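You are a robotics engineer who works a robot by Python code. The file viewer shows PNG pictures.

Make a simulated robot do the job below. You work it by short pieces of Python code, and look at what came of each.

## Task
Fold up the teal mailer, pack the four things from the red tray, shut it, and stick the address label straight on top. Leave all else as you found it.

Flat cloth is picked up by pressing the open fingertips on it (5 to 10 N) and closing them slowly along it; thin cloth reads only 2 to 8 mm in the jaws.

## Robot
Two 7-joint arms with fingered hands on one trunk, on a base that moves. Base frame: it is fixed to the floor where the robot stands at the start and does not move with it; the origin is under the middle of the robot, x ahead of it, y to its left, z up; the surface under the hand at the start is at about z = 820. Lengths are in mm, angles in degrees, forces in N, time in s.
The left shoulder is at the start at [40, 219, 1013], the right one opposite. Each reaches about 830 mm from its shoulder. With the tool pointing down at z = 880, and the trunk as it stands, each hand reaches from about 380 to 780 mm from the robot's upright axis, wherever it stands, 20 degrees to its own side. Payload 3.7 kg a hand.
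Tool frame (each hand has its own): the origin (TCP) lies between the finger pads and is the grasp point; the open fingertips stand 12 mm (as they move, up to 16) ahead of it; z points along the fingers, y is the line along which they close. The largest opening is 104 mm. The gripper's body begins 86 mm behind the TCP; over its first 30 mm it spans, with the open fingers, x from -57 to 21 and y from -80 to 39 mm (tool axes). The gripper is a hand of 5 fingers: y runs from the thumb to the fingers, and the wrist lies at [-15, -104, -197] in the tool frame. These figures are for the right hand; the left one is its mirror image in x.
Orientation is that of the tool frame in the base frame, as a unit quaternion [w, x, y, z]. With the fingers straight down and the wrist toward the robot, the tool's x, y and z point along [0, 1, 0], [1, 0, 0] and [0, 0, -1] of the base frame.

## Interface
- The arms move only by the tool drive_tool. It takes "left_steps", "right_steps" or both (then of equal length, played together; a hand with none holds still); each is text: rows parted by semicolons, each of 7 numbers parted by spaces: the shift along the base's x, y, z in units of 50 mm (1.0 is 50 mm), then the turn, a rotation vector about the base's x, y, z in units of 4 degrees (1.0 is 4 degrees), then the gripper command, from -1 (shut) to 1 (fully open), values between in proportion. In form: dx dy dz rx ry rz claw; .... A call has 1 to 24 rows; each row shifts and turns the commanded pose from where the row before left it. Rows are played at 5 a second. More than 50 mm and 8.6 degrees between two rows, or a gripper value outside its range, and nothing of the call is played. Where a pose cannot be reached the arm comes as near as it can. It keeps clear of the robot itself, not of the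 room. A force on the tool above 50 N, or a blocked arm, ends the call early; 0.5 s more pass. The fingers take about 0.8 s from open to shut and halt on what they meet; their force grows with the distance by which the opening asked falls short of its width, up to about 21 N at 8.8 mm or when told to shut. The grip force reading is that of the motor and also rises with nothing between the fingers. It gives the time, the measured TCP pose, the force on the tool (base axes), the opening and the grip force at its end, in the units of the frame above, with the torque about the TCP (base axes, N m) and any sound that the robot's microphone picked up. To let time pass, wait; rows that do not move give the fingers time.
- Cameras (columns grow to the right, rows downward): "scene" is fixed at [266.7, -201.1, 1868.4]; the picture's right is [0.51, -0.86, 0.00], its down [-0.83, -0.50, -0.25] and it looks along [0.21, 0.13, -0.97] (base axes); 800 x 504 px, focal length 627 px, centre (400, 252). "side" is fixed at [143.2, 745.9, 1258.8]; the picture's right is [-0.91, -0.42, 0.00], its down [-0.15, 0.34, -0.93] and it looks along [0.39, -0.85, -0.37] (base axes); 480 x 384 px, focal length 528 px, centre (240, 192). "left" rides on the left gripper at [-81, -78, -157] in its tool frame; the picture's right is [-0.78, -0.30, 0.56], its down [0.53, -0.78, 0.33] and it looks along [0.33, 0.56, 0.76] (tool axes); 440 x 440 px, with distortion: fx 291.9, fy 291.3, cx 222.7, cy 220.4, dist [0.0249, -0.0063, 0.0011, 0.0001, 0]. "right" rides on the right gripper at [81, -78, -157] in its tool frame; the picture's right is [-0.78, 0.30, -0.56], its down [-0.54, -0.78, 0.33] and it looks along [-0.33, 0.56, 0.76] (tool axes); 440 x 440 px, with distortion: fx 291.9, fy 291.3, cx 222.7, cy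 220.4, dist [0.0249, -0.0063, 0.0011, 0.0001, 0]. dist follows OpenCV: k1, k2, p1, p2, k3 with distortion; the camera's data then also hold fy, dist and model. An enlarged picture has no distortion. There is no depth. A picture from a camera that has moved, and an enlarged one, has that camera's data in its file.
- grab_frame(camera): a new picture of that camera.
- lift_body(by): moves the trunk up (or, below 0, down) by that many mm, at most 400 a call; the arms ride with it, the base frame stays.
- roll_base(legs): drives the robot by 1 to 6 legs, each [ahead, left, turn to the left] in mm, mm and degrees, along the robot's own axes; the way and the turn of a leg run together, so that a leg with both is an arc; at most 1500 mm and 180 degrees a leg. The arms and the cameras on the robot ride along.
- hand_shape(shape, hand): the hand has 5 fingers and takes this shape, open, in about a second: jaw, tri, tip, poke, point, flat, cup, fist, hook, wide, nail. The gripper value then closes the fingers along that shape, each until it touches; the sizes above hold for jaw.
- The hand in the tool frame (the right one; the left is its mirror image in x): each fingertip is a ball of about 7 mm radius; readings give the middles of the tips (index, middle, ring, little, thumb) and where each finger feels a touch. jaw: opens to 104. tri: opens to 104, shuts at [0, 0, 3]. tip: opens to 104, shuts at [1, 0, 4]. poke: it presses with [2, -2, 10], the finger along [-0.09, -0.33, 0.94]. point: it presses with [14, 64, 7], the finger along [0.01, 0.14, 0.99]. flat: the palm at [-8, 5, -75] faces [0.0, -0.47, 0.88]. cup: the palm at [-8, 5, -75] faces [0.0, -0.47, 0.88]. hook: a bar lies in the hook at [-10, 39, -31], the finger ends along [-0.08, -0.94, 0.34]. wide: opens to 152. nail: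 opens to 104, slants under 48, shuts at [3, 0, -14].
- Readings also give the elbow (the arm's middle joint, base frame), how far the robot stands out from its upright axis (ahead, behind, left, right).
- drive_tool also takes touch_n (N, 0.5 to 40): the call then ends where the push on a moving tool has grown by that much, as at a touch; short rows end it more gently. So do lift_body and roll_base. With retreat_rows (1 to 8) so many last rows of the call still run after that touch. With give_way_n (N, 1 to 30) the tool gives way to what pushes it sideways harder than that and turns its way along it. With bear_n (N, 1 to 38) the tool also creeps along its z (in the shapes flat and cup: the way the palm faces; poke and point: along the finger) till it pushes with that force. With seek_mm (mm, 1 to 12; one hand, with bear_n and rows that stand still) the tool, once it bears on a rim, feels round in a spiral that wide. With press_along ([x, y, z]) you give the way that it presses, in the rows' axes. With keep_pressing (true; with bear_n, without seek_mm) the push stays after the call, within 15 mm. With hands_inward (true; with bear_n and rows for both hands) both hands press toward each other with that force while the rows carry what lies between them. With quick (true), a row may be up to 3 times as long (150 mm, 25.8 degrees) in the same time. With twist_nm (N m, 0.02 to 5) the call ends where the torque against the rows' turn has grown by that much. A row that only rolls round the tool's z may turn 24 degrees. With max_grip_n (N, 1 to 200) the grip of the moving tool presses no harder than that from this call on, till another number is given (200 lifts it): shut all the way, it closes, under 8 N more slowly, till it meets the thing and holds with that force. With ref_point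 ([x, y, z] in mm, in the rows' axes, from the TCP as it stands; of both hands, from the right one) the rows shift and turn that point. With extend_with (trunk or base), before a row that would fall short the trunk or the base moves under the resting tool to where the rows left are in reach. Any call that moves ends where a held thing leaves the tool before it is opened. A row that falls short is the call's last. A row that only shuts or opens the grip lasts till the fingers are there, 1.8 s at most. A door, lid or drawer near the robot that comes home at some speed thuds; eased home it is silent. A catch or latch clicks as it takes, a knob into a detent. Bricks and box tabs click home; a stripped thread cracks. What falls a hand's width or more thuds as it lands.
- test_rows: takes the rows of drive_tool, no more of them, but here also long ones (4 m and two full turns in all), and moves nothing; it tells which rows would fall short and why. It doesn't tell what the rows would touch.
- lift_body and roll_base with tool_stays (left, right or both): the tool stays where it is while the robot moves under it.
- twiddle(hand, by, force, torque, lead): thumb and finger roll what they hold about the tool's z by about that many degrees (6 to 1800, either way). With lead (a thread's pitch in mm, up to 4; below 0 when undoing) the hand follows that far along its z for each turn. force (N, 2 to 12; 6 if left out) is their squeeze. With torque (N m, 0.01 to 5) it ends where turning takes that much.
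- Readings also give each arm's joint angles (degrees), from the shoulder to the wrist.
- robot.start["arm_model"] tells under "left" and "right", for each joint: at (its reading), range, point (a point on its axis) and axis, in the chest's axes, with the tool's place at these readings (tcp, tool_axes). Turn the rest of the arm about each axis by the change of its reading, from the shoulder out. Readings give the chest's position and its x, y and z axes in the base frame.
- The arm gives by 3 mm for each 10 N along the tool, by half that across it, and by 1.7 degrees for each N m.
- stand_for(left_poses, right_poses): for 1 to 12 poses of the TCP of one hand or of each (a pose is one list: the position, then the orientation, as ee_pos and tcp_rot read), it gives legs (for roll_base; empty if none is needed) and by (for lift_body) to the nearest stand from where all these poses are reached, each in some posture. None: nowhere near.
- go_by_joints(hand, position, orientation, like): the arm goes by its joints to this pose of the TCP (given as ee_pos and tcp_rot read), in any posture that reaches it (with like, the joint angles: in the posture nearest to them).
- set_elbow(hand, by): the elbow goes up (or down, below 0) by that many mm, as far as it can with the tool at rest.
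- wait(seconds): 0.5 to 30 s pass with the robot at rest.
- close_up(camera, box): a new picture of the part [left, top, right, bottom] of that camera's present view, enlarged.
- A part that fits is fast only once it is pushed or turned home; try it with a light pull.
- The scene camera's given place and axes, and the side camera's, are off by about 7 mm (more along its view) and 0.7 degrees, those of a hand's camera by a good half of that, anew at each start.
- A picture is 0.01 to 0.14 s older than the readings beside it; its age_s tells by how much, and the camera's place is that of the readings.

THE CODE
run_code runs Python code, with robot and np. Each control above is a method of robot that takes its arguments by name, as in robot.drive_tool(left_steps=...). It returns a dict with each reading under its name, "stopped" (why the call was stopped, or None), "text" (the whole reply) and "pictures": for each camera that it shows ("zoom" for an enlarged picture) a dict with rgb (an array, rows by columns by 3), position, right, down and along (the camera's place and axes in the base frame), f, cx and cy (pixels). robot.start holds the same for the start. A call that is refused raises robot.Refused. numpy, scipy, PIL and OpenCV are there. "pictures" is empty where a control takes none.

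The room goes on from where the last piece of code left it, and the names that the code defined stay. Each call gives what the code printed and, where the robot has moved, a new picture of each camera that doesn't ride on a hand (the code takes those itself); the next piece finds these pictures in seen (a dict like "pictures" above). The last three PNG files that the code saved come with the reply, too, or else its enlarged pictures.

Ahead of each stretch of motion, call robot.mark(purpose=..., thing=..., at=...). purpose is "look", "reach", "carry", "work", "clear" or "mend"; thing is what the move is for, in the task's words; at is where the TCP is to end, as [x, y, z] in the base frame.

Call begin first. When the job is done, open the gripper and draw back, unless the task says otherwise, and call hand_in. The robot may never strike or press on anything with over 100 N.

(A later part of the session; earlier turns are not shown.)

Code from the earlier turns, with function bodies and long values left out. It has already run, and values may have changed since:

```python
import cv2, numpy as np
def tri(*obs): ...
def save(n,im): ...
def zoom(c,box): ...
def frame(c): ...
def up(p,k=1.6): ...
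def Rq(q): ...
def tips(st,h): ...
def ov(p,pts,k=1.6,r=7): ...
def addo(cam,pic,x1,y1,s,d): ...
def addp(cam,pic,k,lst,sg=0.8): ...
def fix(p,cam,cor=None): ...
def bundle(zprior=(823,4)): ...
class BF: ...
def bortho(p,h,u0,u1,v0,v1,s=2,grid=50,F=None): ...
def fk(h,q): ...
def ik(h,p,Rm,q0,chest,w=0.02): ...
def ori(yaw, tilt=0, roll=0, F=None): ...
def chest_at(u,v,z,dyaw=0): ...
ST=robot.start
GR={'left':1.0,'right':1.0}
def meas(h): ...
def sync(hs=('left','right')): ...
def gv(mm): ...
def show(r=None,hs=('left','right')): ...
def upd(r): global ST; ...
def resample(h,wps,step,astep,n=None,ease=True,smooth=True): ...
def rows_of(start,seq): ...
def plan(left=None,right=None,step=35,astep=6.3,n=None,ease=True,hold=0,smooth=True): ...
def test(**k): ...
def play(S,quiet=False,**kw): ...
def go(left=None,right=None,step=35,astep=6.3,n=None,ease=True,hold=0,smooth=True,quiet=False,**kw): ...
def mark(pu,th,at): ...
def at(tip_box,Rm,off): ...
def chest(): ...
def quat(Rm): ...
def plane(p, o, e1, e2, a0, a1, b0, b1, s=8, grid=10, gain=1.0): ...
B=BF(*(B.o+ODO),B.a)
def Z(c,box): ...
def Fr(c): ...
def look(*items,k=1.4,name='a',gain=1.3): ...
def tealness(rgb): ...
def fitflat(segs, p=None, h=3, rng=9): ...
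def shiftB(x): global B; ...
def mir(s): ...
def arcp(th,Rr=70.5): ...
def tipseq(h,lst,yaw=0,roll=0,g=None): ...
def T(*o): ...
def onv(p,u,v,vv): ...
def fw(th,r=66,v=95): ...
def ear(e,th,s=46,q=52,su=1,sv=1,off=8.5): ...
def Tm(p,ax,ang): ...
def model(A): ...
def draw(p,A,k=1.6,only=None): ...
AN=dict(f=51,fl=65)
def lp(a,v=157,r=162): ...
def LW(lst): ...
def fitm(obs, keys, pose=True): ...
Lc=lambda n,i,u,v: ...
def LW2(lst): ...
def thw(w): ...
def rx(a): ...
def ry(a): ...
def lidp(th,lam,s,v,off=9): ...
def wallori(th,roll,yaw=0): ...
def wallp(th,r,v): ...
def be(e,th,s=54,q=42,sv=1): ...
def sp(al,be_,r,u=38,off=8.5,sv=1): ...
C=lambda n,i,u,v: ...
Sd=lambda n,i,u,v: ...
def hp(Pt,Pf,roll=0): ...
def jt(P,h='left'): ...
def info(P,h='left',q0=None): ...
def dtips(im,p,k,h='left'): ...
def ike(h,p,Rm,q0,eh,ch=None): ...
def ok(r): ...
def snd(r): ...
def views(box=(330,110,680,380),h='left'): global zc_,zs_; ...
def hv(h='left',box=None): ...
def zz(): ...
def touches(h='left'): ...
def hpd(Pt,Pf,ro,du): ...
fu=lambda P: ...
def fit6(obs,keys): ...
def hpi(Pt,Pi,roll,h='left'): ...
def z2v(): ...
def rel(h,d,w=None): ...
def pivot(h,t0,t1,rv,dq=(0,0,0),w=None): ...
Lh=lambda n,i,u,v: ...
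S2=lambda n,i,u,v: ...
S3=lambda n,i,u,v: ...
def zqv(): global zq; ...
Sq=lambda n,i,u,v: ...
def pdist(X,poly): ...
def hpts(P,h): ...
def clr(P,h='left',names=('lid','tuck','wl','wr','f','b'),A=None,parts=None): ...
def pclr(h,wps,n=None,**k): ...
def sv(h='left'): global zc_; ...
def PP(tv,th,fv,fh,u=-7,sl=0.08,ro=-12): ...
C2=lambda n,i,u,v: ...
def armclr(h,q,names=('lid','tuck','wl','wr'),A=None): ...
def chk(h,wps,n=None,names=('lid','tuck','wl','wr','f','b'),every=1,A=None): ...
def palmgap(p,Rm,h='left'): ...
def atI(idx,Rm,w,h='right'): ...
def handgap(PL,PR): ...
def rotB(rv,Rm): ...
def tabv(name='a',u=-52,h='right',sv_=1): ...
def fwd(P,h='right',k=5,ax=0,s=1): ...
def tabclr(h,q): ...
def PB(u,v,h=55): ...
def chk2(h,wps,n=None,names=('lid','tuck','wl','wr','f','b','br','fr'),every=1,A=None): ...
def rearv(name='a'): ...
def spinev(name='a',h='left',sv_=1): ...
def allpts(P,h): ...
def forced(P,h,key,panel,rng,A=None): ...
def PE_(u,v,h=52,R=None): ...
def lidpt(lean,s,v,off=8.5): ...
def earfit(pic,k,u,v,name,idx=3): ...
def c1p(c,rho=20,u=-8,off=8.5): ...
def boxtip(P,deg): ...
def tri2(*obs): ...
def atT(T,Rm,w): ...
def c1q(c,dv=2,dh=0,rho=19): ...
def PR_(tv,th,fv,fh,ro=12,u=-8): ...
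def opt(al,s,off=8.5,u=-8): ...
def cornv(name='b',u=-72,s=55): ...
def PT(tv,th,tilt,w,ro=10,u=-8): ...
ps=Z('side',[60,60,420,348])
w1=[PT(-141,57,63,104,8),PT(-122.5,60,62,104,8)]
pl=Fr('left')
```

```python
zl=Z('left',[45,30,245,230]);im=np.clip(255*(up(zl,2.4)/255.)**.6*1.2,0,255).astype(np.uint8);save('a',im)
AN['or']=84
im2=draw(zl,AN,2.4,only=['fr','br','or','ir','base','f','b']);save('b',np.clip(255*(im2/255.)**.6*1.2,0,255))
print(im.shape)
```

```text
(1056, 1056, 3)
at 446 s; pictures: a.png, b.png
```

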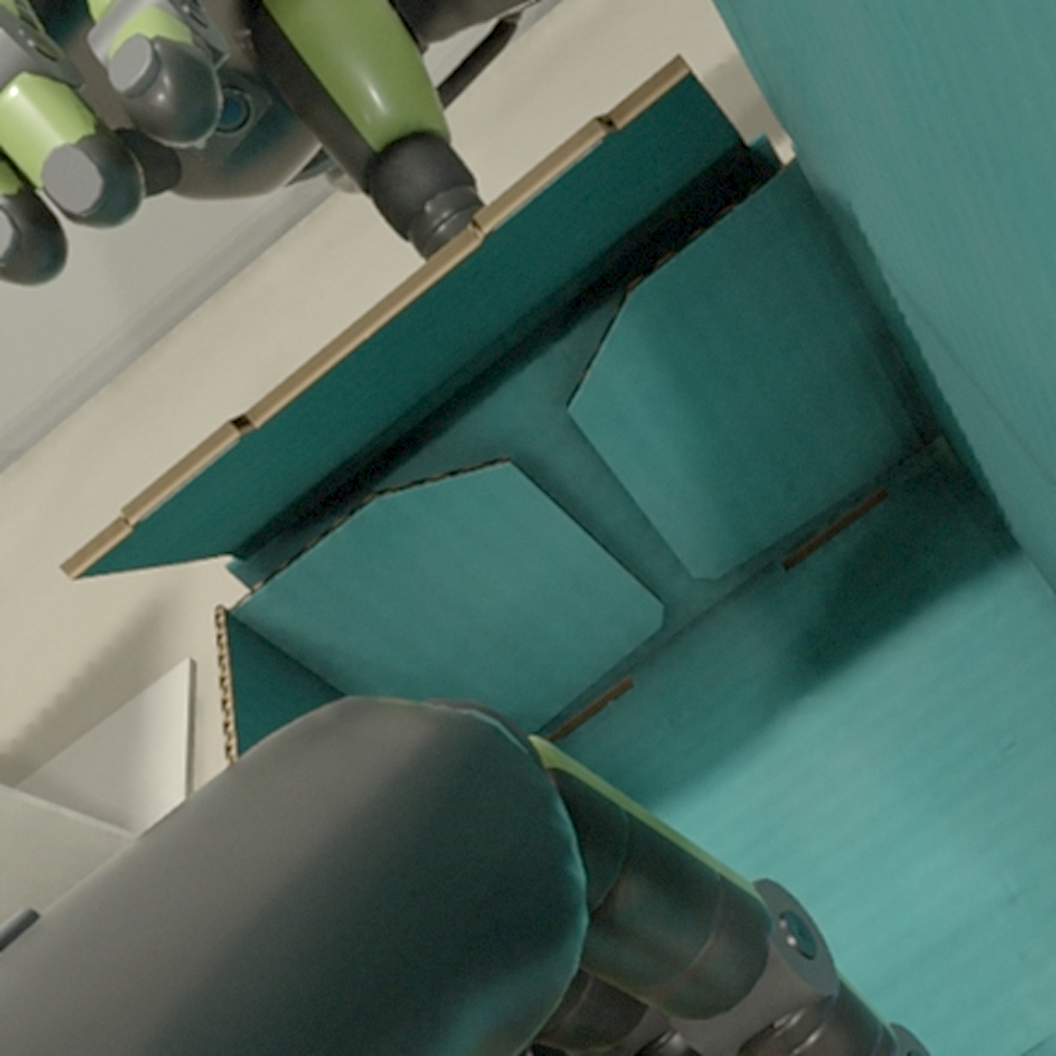

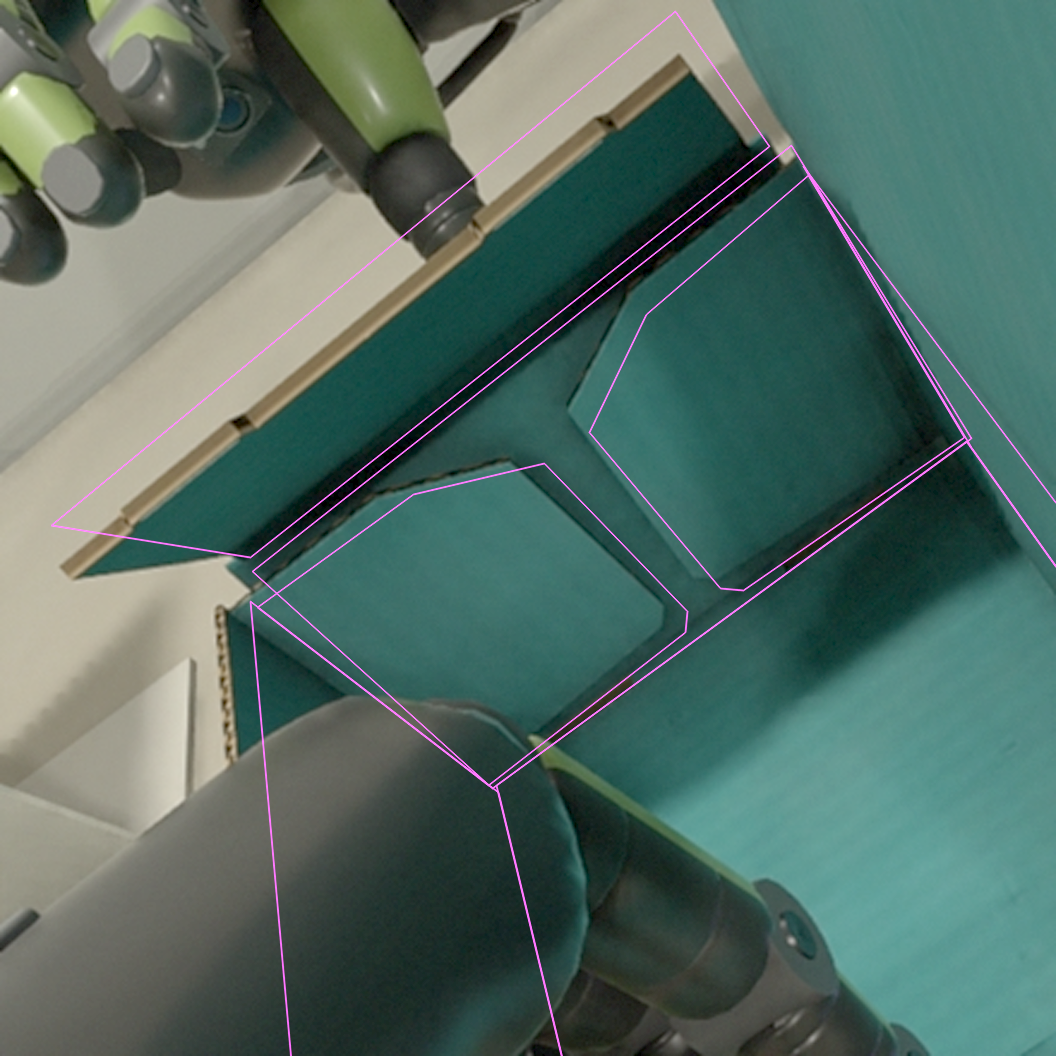

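```python
w2=[PT(-122.5,60,55,72,9),PR_(-123,60,-66,112,10),PR_(-123,60,-58,97,10),PR_(-123,60,-56,81,10)]
for P in w2: print(round(P[2]),jt(P,'right').round(0).tolist())
chk2('right',w2,names=('lid','tuck','wr','f','b'),every=2)
```

```text
72 [[-3.0, -72.0, 130.0], [14.0, -72.0, 127.0], [31.0, -75.0, 128.0], [47.0, -88.0, 133.0], [-8.0, -122.0, 60.0], [17.0, -321.0, 121.0], [-78.0, -273.0, 135.0]]
63 [[-14.0, -66.0, 112.0], [3.0, -64.0, 110.0], [20.0, -64.0, 111.0], [37.0, -73.0, 120.0], [-8.0, -123.0, 60.0], [42.0, -302.0, 159.0], [-60.0, -268.0, 160.0]]
61 [[-14.0, -58.0, 97.0], [3.0, -57.0, 94.0], [20.0, -56.0, 96.0], [37.0, -63.0, 106.0], [-8.0, -123.0, 60.0], [42.0, -277.0, 196.0], [-60.0, -243.0, 189.0]]
56 [[-14.0, -56.0, 82.0], [3.0, -55.0, 78.0], [20.0, -55.0, 80.0], [37.0, -59.0, 91.0], [-8.0, -123.0, 60.0], [42.0, -247.0, 225.0], [-60.0, -215.0, 211.0]]
0 [  -2. -100.  102.] [(50, 'thumb', 'table'), (57, 'thumb', 'b')] ((104, 'wr'), [-249, -348, 71]) (39, [40, -373, 113]) [42, 29, -13, 62, 127, -92, -70] e0
2 [ -4. -99.  93.] [(50, 'fing', 'f'), (52, 'thumb', 'table')] ((98, 'wr'), [-239, -351, 85]) (54, [51, -367, 133]) [46, 30, -17, 61, 123, -95, -69] e0
4 [ -8. -96.  88.] [(46, 'fing', 'f'), (53, 'thumb', 'table')] ((85, 'wr'), [-222, -349, 106]) (73, [66, -351, 163]) [52, 30, -23, 60, 118, -99, -69] e0
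6 [ -7. -92.  81.] [(38, 'fing', 'f'), (53, 'fing', 'b')] ((74, 'wr'), [-216, -353, 118]) (87, [66, -328, 195]) [55, 31, -27, 64, 111, -98, -64] e0
8 [ -7. -91.  76.] [(32, 'fing', 'f'), (42, 'cam', 'wr')] ((63, 'wr'), [-210, -354, 129]) (96, [66, -307, 217]) [57, 31, -31, 67, 106, -98, -60] e0
9 [ -7. -90.  73.] [(31, 'fing', 'f'), (37, 'cam', 'wr')] ((58, 'wr'), [-207, -353, 133]) (100, [66, -297, 225]) [58, 31, -33, 68, 104, -98, -59] e0
at 446 s; pictures: none, as the robot has not moved
```

```python
robot.mark(purpose='work',thing='right inner wall of the teal mailer',at=w2[-1][0].tolist())
r=go(right=w2,n=16)
touches('right')
def lv(name='a',box=[45,30,245,230]):
    global zl
    zl=Z('left',box);save(name,np.clip(255*(up(zl,2.4)/255.)**.6*1.2,0,255))
lv('b');hv('right')
```

```text
t 449.9 stopped None {'left_touch': [[-5.2, 6.1, 1.8], [10.0, 5.5, 1.7], [27.3, 3.2, -0.5], None, [0.7, -3.8, 2.1]], 'right_touch': [[4.1, 38.5, 11.0], [-14.3, 49.2, 12.0], [-30.8, 46.1, 8.1], None, [-0.1, -31.9, 5.0]]}
  right tcp [ -3.7 -90.6  74.6] err [ 3.8 -0.2  1.3] F [-0.1 -1.   0. ] w 72.6 gf 11.0 elbow [-232. -295.  135.] q [  59.   30.  -32.   67.  103. -100.  -59.]
    tips [[-9.8, -49.8, 83.7], [6.2, -43.3, 83.6], [22.9, -45.6, 83.3], [39.5, -51.5, 90.9], [-4.2, -124.0, 60.0]]
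touch 0 [ -9.8 -50.8  76.5]
touch 1 [  8.1 -39.3  75.7]
touch 2 [ 25.  -42.5  75.6]
touch 4 [  -4.4 -119.5   60.3]
at 451 s; pictures: scene, side, b.png, a.png
```

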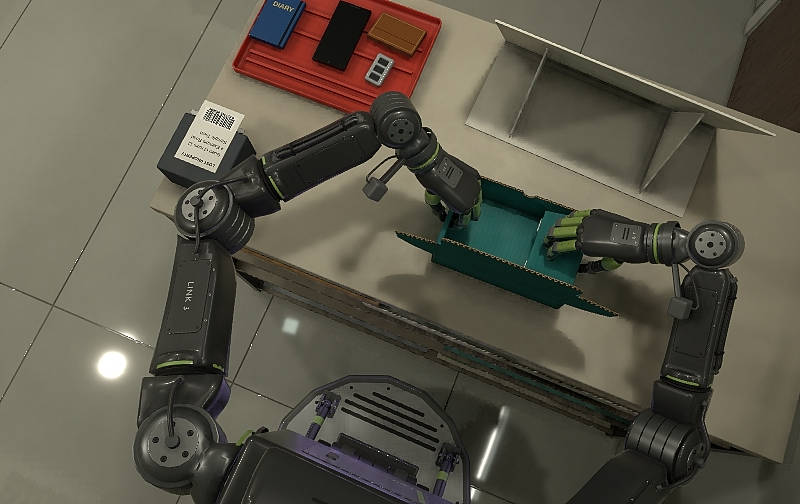

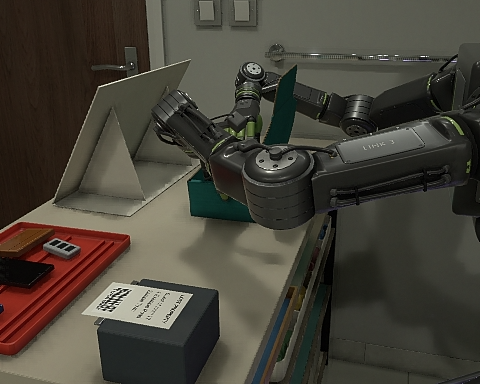

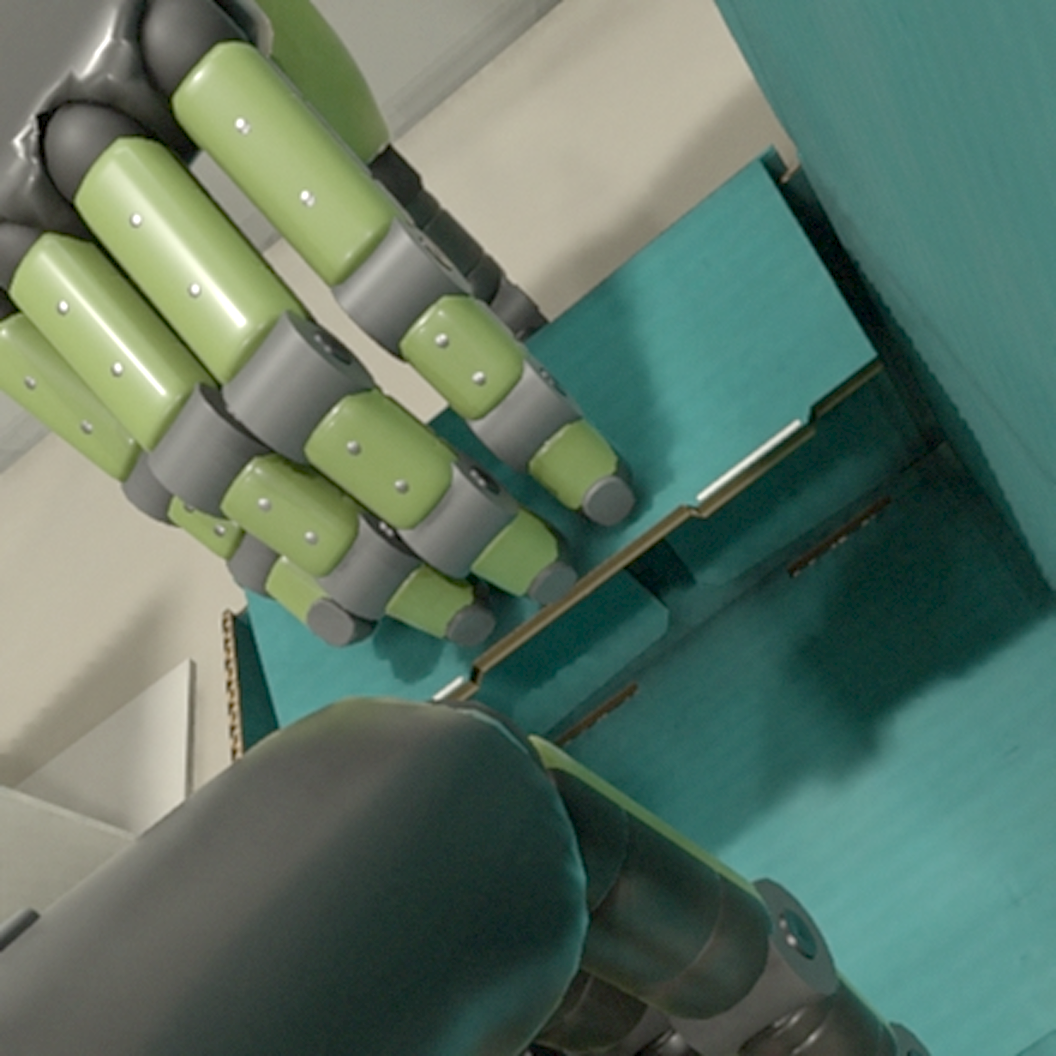

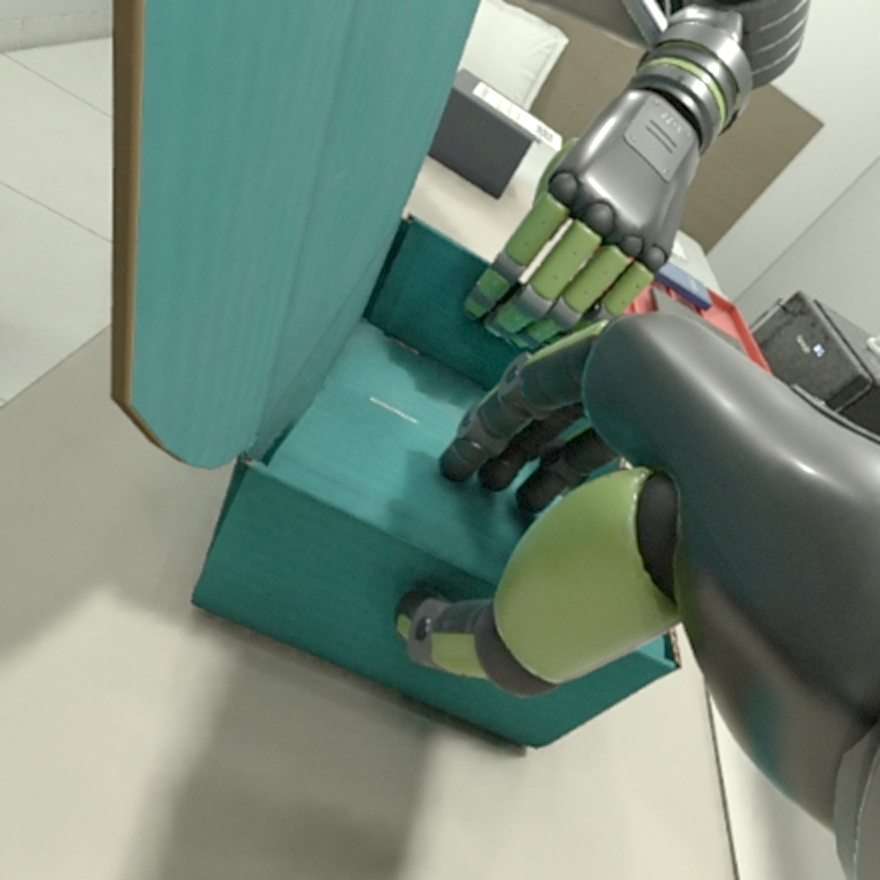

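```python
P=PR_(-123.5,60,-59.5,62,10);print(P[2],jt(P,'right').round(0).tolist())
chk2('right',[P],names=('lid','tuck','wr','f','b'),every=2)
GR['right']=gv(50)
r=go(right=[(P[0],P[1],50)],n=7)
touches('right');lv('b');hv('right')
```

```text
50.031242374328485 [[-14.0, -60.0, 63.0], [3.0, -59.0, 59.0], [20.0, -58.0, 60.0], [37.0, -60.0, 72.0], [-8.0, -124.0, 60.0], [42.0, -202.0, 252.0], [-60.0, -175.0, 230.0]]
0 [ -7. -91.  71.] [(30, 'fing', 'f'), (34, 'cam', 'wr')] ((52, 'wr'), [-205, -351, 136]) (101, [65, -288, 232]) [59, 31, -34, 69, 101, -99, -57] e0
2 [ -7. -91.  66.] [(28, 'fing', 'f'), (30, 'cam', 'wr')] ((39, 'wr'), [-197, -347, 146]) (109, [65, -262, 247]) [62, 30, -38, 71, 96, -101, -54] e0
3 [ -7. -92.  64.] [(26, 'fing', 'f'), (30, 'cam', 'wr')] ((33, 'wr'), [-194, -345, 150]) (111, [65, -252, 252]) [63, 30, -40, 71, 94, -101, -52] e0
t 452.5 stopped None {'left_touch': [[-4.8, 6.7, 3.5], [11.8, 5.4, 2.3], [26.9, 2.4, -0.9], None, [1.7, -3.9, 2.5]], 'right_touch': [None, [-15.8, 30.3, 11.6], None, None, [0.6, -26.0, 3.2]]}
  right tcp [ -5.8 -91.9  64.8] err [ 1.7 -0.3  0.8] F [-0.3 -0.6  0.8] w 50.0 gf 0.0 elbow [-216. -287.  153.] q [  64.   29.  -39.   70.   94. -102.  -52.]
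    tips [[-12.4, -60.3, 62.6], [5.4, -60.5, 59.5], [20.5, -59.6, 61.4], [37.6, -58.3, 70.5], [-6.4, -125.5, 61.2]]
touch 1 [  7.5 -61.   51.7]
touch 4 [  -6.8 -117.8   60.8]
at 452 s; pictures: scene, side, b.png, a.png
```

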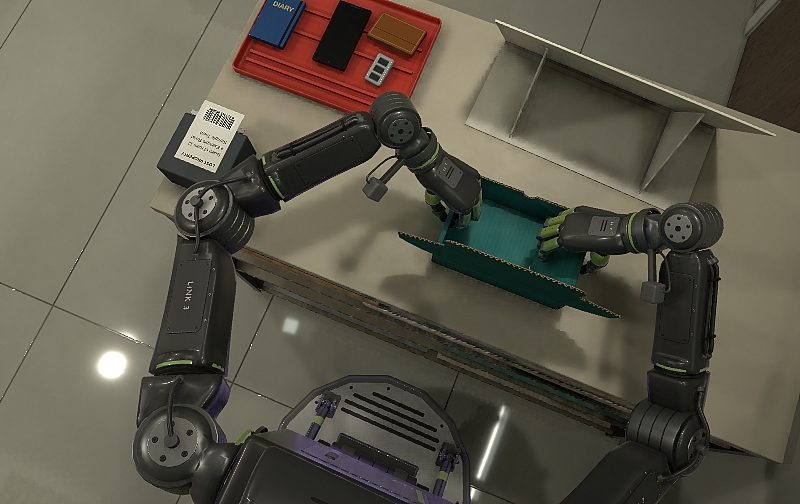

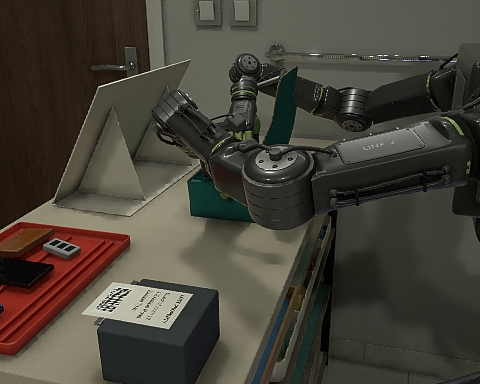

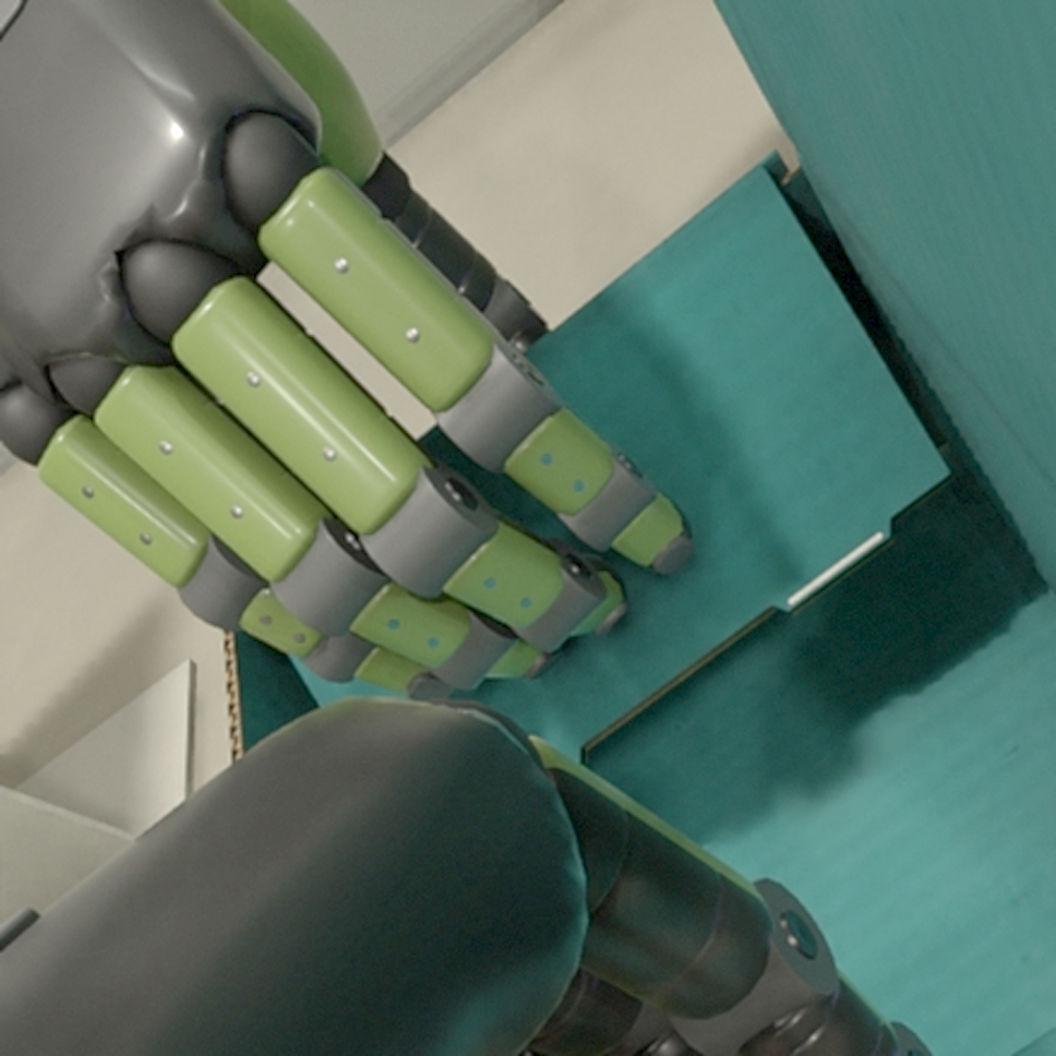

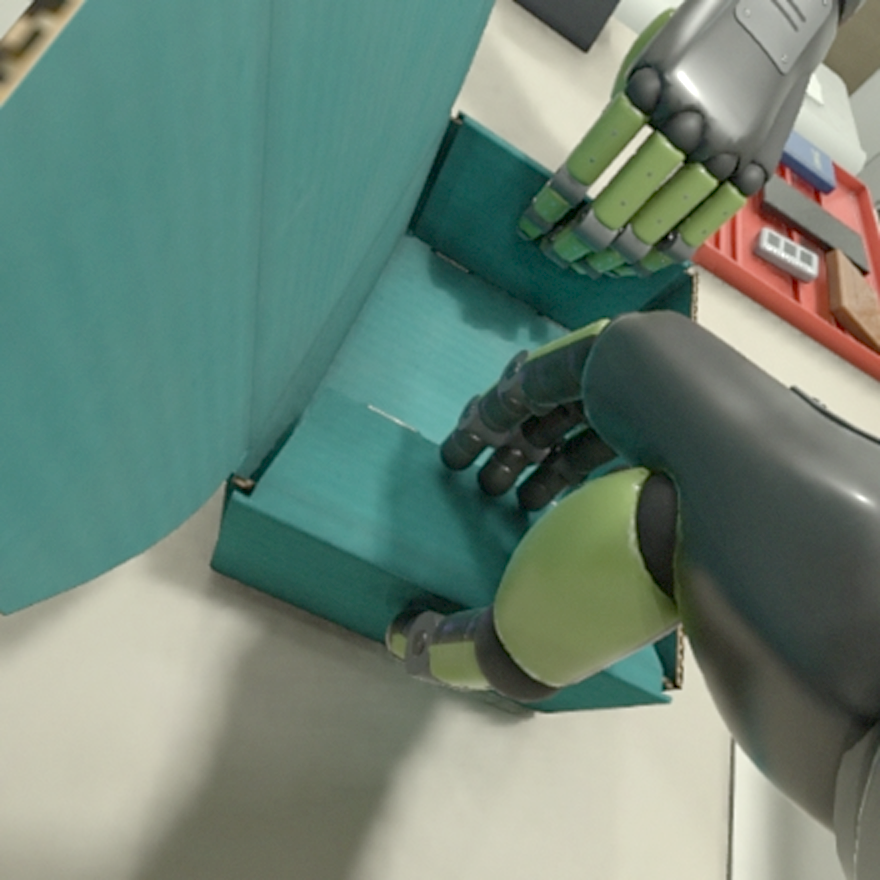

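```python
def qg(g0,G,m=4.2/52):
    G=list(G);out=[];cur=g0;n=len(G)
    for i,g in enumerate(G):
        # end value of the present monotone stretch
        j=i
        d=np.sign(g-cur)
        while j+1<n and (G[j+1]-G[j])*d>1e-9: j+=1
        e=G[j]
        if abs(g-cur)>=m:
            cur=e if abs(e-g)<m else g
        elif i==n-1 and abs(g-cur)>1e-6 and abs(g-cur)>=3.1/52: cur=g
        out.append(cur)
    return out
_res0=resample
def resample(h,wps,step,astep,n=None,ease=True,smooth=True):
    o=_res0(h,wps,step,astep,n,ease,smooth)
    if n is None: return o
    G=qg(GR[h],[x[2] for x in o]);return [(x[0],x[1],g) for x,g in zip(o,G)]
w3=[PR_(-122.3,48,-68,45,10),PR_(-121.8,33,-80,31,10)]
for P in w3: print(round(P[2]),jt(P,'right').round(0).tolist())
S=plan(right=w3,n=9);print([round((x[2]+1)*52,1) for x in S['right']])
chk2('right',w3,n=9,names=('lid','tuck','wr','f','b'),every=2)
```

```text
40 [[-14.0, -68.0, 46.0], [3.0, -68.0, 42.0], [20.0, -67.0, 43.0], [37.0, -67.0, 55.0], [-8.0, -122.0, 48.0], [42.0, -188.0, 246.0], [-60.0, -164.0, 222.0]]
28 [[-14.0, -80.0, 32.0], [3.0, -80.0, 28.0], [20.0, -79.0, 29.0], [37.0, -80.0, 41.0], [-8.0, -122.0, 33.0], [42.0, -195.0, 231.0], [-60.0, -171.0, 207.0]]
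[np.float64(50.0), np.float64(50.0), np.float64(45.3), np.float64(45.3), np.float64(45.3), np.float64(37.8), np.float64(37.8), np.float64(27.8), np.float64(27.8)]
0 [ -7. -92.  63.] [(26, 'fing', 'f'), (29, 'cam', 'wr')] ((32, 'wr'), [-194, -344, 150]) (111, [65, -250, 252]) [63, 30, -40, 71, 93, -101, -52] e0
2 [ -7. -93.  58.] [(25, 'fing', 'f'), (27, 'cam', 'wr')] ((29, 'wr'), [-193, -343, 151]) (112, [65, -245, 251]) [63, 29, -41, 71, 92, -102, -52] e0
4 [ -7. -95.  51.] [(23, 'cam', 'wr'), (24, 'fing', 'f')] ((25, 'wr'), [-192, -342, 151]) (111, [65, -239, 247]) [63, 29, -42, 72, 90, -102, -52] e0
6 [ -7. -97.  43.] [(18, 'cam', 'wr'), (21, 'fing', 'f')] ((26, 'wr'), [-195, -344, 148]) (109, [65, -242, 240]) [63, 30, -42, 71, 90, -101, -52] e0
8 [  -7. -101.   35.] [(14, 'cam', 'wr'), (20, 'fing', 'f')] ((28, 'wr'), [-197, -345, 144]) (107, [65, -246, 231]) [62, 30, -42, 71, 90, -101, -54] e0
at 452 s; pictures: none, as the robot has not moved
```

```python
r=go(right=w3,n=10,hold=1)
touches('right');lv('b');hv('right')
```

```text
t 455.2 stopped None {'left_touch': [[-5.2, 6.3, 2.9], [10.5, 5.1, 2.2], [26.7, 2.5, 0.2], None, [1.0, -4.3, 1.3]], 'right_touch': [[6.6, 12.0, 5.4], [-10.7, 14.0, 5.8], None, None, [1.4, -12.6, 1.4]]}
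  right tcp [  -5.3 -104.5   38.4] err [ 2.2 -3.7  3.4] F [-0.1 -2.9  6.1] w 26.9 gf 2.6 elbow [-218. -293.  153.] q [  63.   30.  -43.   70.   91. -101.  -54.]
    tips [[-11.8, -87.6, 35.4], [3.7, -84.2, 31.9], [21.0, -81.8, 32.7], [38.7, -86.5, 41.9], [-6.0, -123.8, 37.4]]
touch 0 [-12.7 -92.7  33.7]
touch 1 [  4.2 -90.9  30.1]
touch 4 [  -6.9 -117.1   37.9]
at 455 s; pictures: scene, side, b.png, a.png
```

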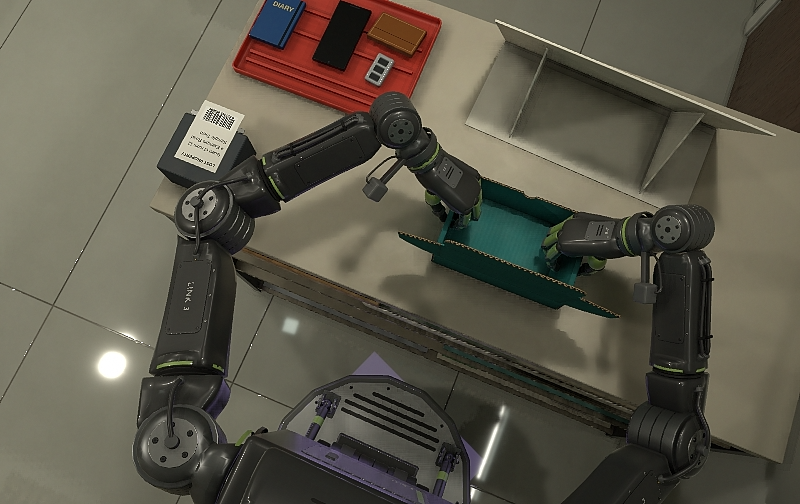

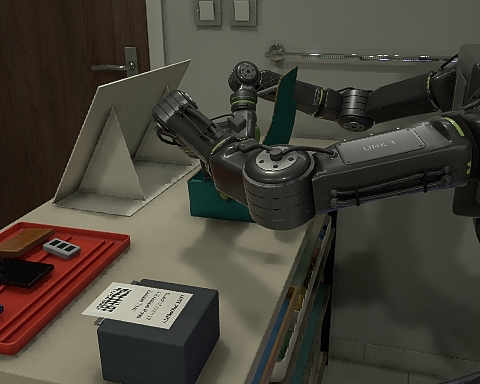

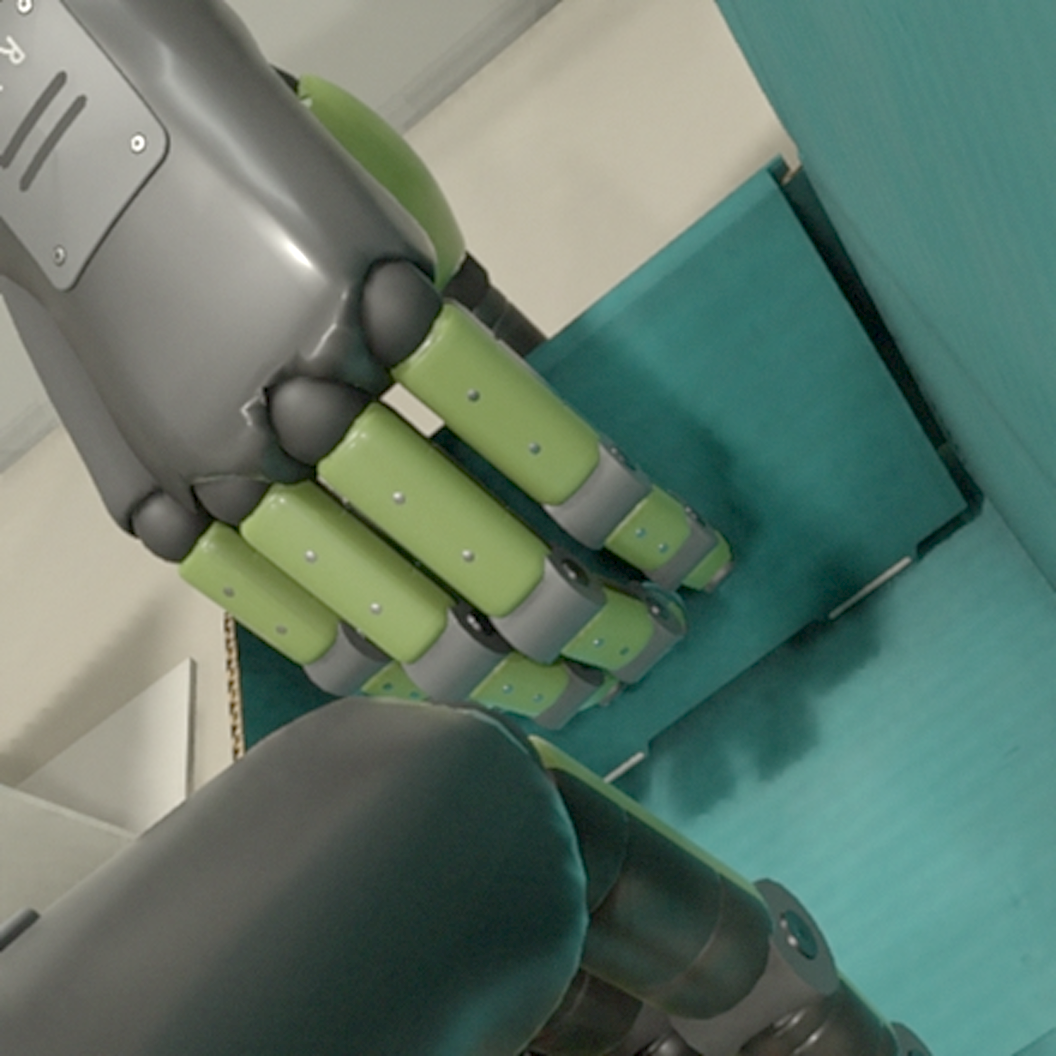

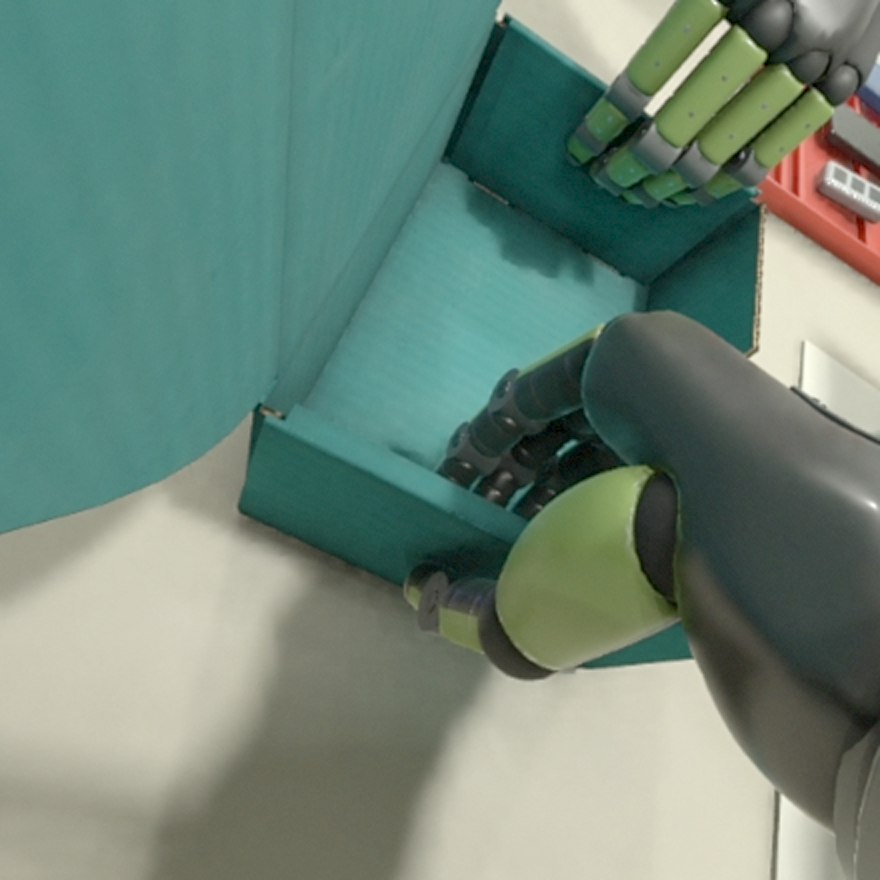

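```python
print(ST['text'])
T=np.array(ST['right_contact_torque'])@B.R if 'right_contact_torque' in ST else None;print(T,[k for k in ST if 'right' in k])
tabv('a',u=-38,h='left',sv_=-1)
```

```text
time: 455.2
left_ee_pos: [569.9, -127.1, 875.5]
left_tcp_rot: [0.044, 0.996, 0.032, -0.067]
left_contact_force: [-0.9, 1.9, 10.7]
left_torque: [0.0, 0.02, 0.02]
left_gripper_width: 9.5
left_grasp_force: 21.4
left_shape: jaw
left_fingertips: [[-4.3, 10.3, 3.5], [11.6, 10.5, 3.2], [26.9, 8.9, -0.1], [42.3, 10.1, -13.0], [-0.2, -9.2, 1.0]]
left_touch: [[-5.2, 6.3, 2.9], [10.5, 5.1, 2.2], [26.7, 2.5, 0.2], -, [1.0, -4.3, 1.3]]
left_joint angles: [76.7, 25.9, -70.3, 72.4, 110.9, -77.3, -49.2]
left_elbow: [353.6, 149.8, 1018.1]
right_ee_pos: [603.1, -339.3, 856.7]
right_tcp_rot: [-0.089, -0.071, 0.993, -0.03]
right_contact_force: [0.3, -2.9, 6.1]
right_torque: [-0.01, 0.01, -0.02]
right_gripper_width: 26.9
right_grasp_force: 2.6
right_shape: jaw
right_fingertips: [[6.0, 17.0, 3.3], [-9.8, 20.6, 3.8], [-26.7, 22.9, -0.2], [-42.5, 17.8, -12.2], [0.4, -19.2, 2.0]]
right_touch: [[6.6, 12.0, 5.4], [-10.7, 14.0, 5.8], -, -, [1.4, -12.6, 1.4]]
right_joint angles: [63.4, 30.2, -43.4, 69.8, 91.3, -100.7, -53.8]
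right_elbow: [419.9, -556.4, 971.1]
right joints allow a turn about the tool's z of: [230.0, -50.0]
trunk travel left (down, up): [-319.0, 152.0]
robot x, y, heading: [75.1, -231.5, 7.4]
stands out: [616.0, 390.0, 417.0, 445.0]
chest position: [76.2, -232.0, 1080.3]
chest axes: [[0.9915, 0.13, -0.0008], [-0.13, 0.9915, 0.0006], [0.0009, -0.0005, 1.0]]
stops so far: 1
None ['right_ee_pos', 'right_tcp_rot', 'right_contact_force', 'right_torque', 'right_gripper_width', 'right_grasp_force', 'right_shape', 'right_fingertips', 'right_touch', 'right_joint angles', 'right_elbow', "right joints allow a turn about the tool's z of"]
[[-15.5, 11.3], [-5.6, -9.8], [-9.6, -13.1]]
at 455 s; pictures: a.png
```

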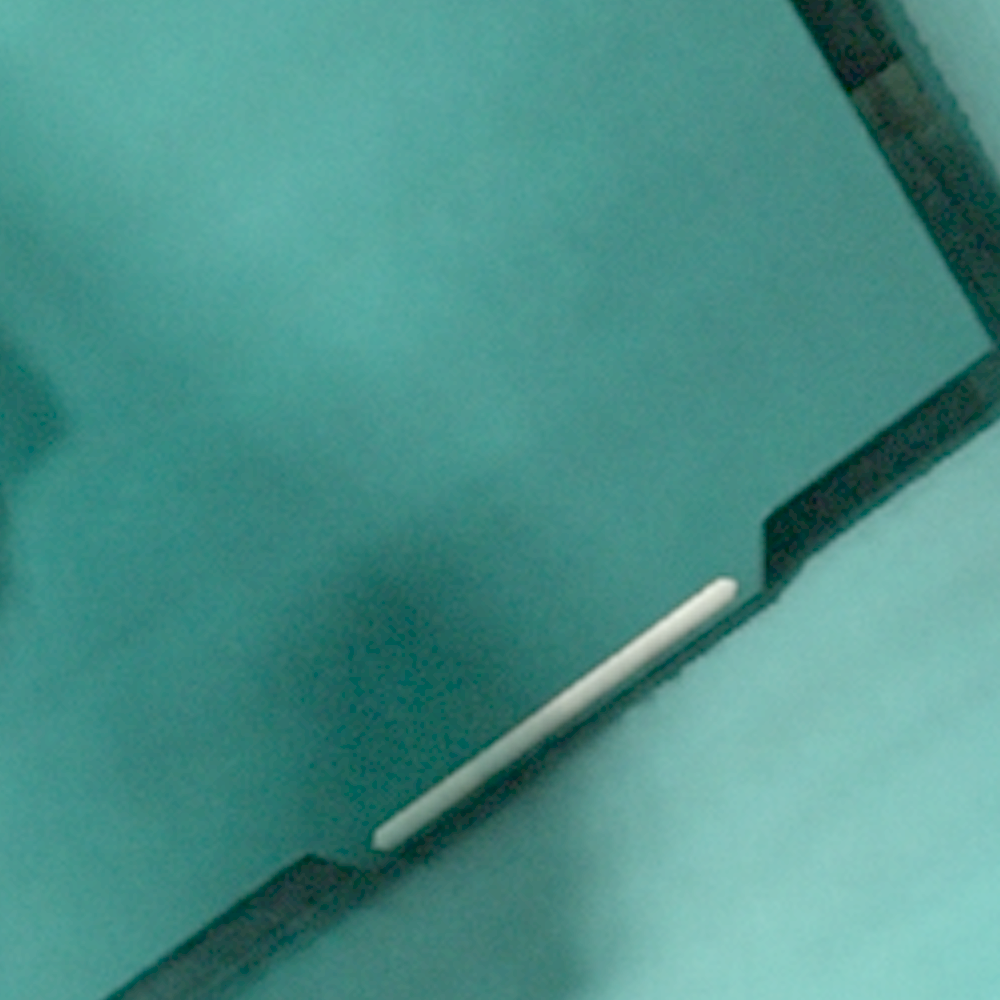

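```python
P=(B.w([-7.5,-110,38.5]),ori(90,-1,10),0)
chk2('right',[P],n=4,names=('lid','tuck','wr','f','b'),every=3)
r=go(right=[P],n=4,hold=3,ease=False);snd(r);print(r.get('heard'))
touches('right');lv('b');tabv('a',u=-38,h='left',sv_=-1);hv_=Fr('right');save('c',np.clip(255*(up(hv_,2)/255.)**.6*1.2,0,255))
```

```text
0 [  -7. -103.   36.] [(15, 'cam', 'wr'), (20, 'fing', 'f')] ((31, 'wr'), [-198, -348, 146]) (109, [65, -249, 232]) [63, 31, -43, 71, 91, -100, -54] e0
3 [  -8. -110.   38.] [(18, 'cam', 'wr'), (20, 'fing', 'f')] ((39, 'wr'), [-200, -353, 146]) (110, [65, -261, 232]) [62, 31, -42, 70, 92, -100, -55] e0
t 456.8 stopped None {'left_mean force': [-0.53, -0.72, 10.32], 'left_touch': [[-4.8, 6.1, 2.8], [10.6, 4.3, 1.8], [27.0, 3.7, -0.3], None, [1.2, -3.6, 1.5]], 'right_mean force': [-0.73, 4.16, 0.24], 'right_touch': [[6.4, 14.1, 5.8], [-11.9, 15.5, 4.8], [-28.1, 13.8, 1.3], [-42.9, 11.5, -10.6], [0.2, -8.4, 2.5]]}
  right tcp [  -6.5 -106.3   37.9] err [ 1.   3.7 -0.6] F [-0.2  5.8  0. ] w 21.0 gf 21.0 elbow [-222. -299.  145.] q [  62.   31.  -42.   70.   93. -101.  -55.]
    tips [[-13.4, -88.1, 34.6], [4.3, -87.2, 31.3], [19.7, -86.8, 32.8], [36.8, -89.6, 42.2], [-7.2, -120.6, 36.5]]
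sound: []
None
touch 0 [-14.  -92.3  33.2]
touch 1 [  4.2 -90.8  30.8]
touch 2 [ 20.8 -92.4  31.4]
touch 3 [ 37.5 -94.5  40.4]
touch 4 [  -7.1 -114.8   35.6]
[[-15.5, 11.3], [-5.6, -9.7], [-9.7, -13.2]]
at 457 s; pictures: scene, side, b.png, a.png, c.png
```

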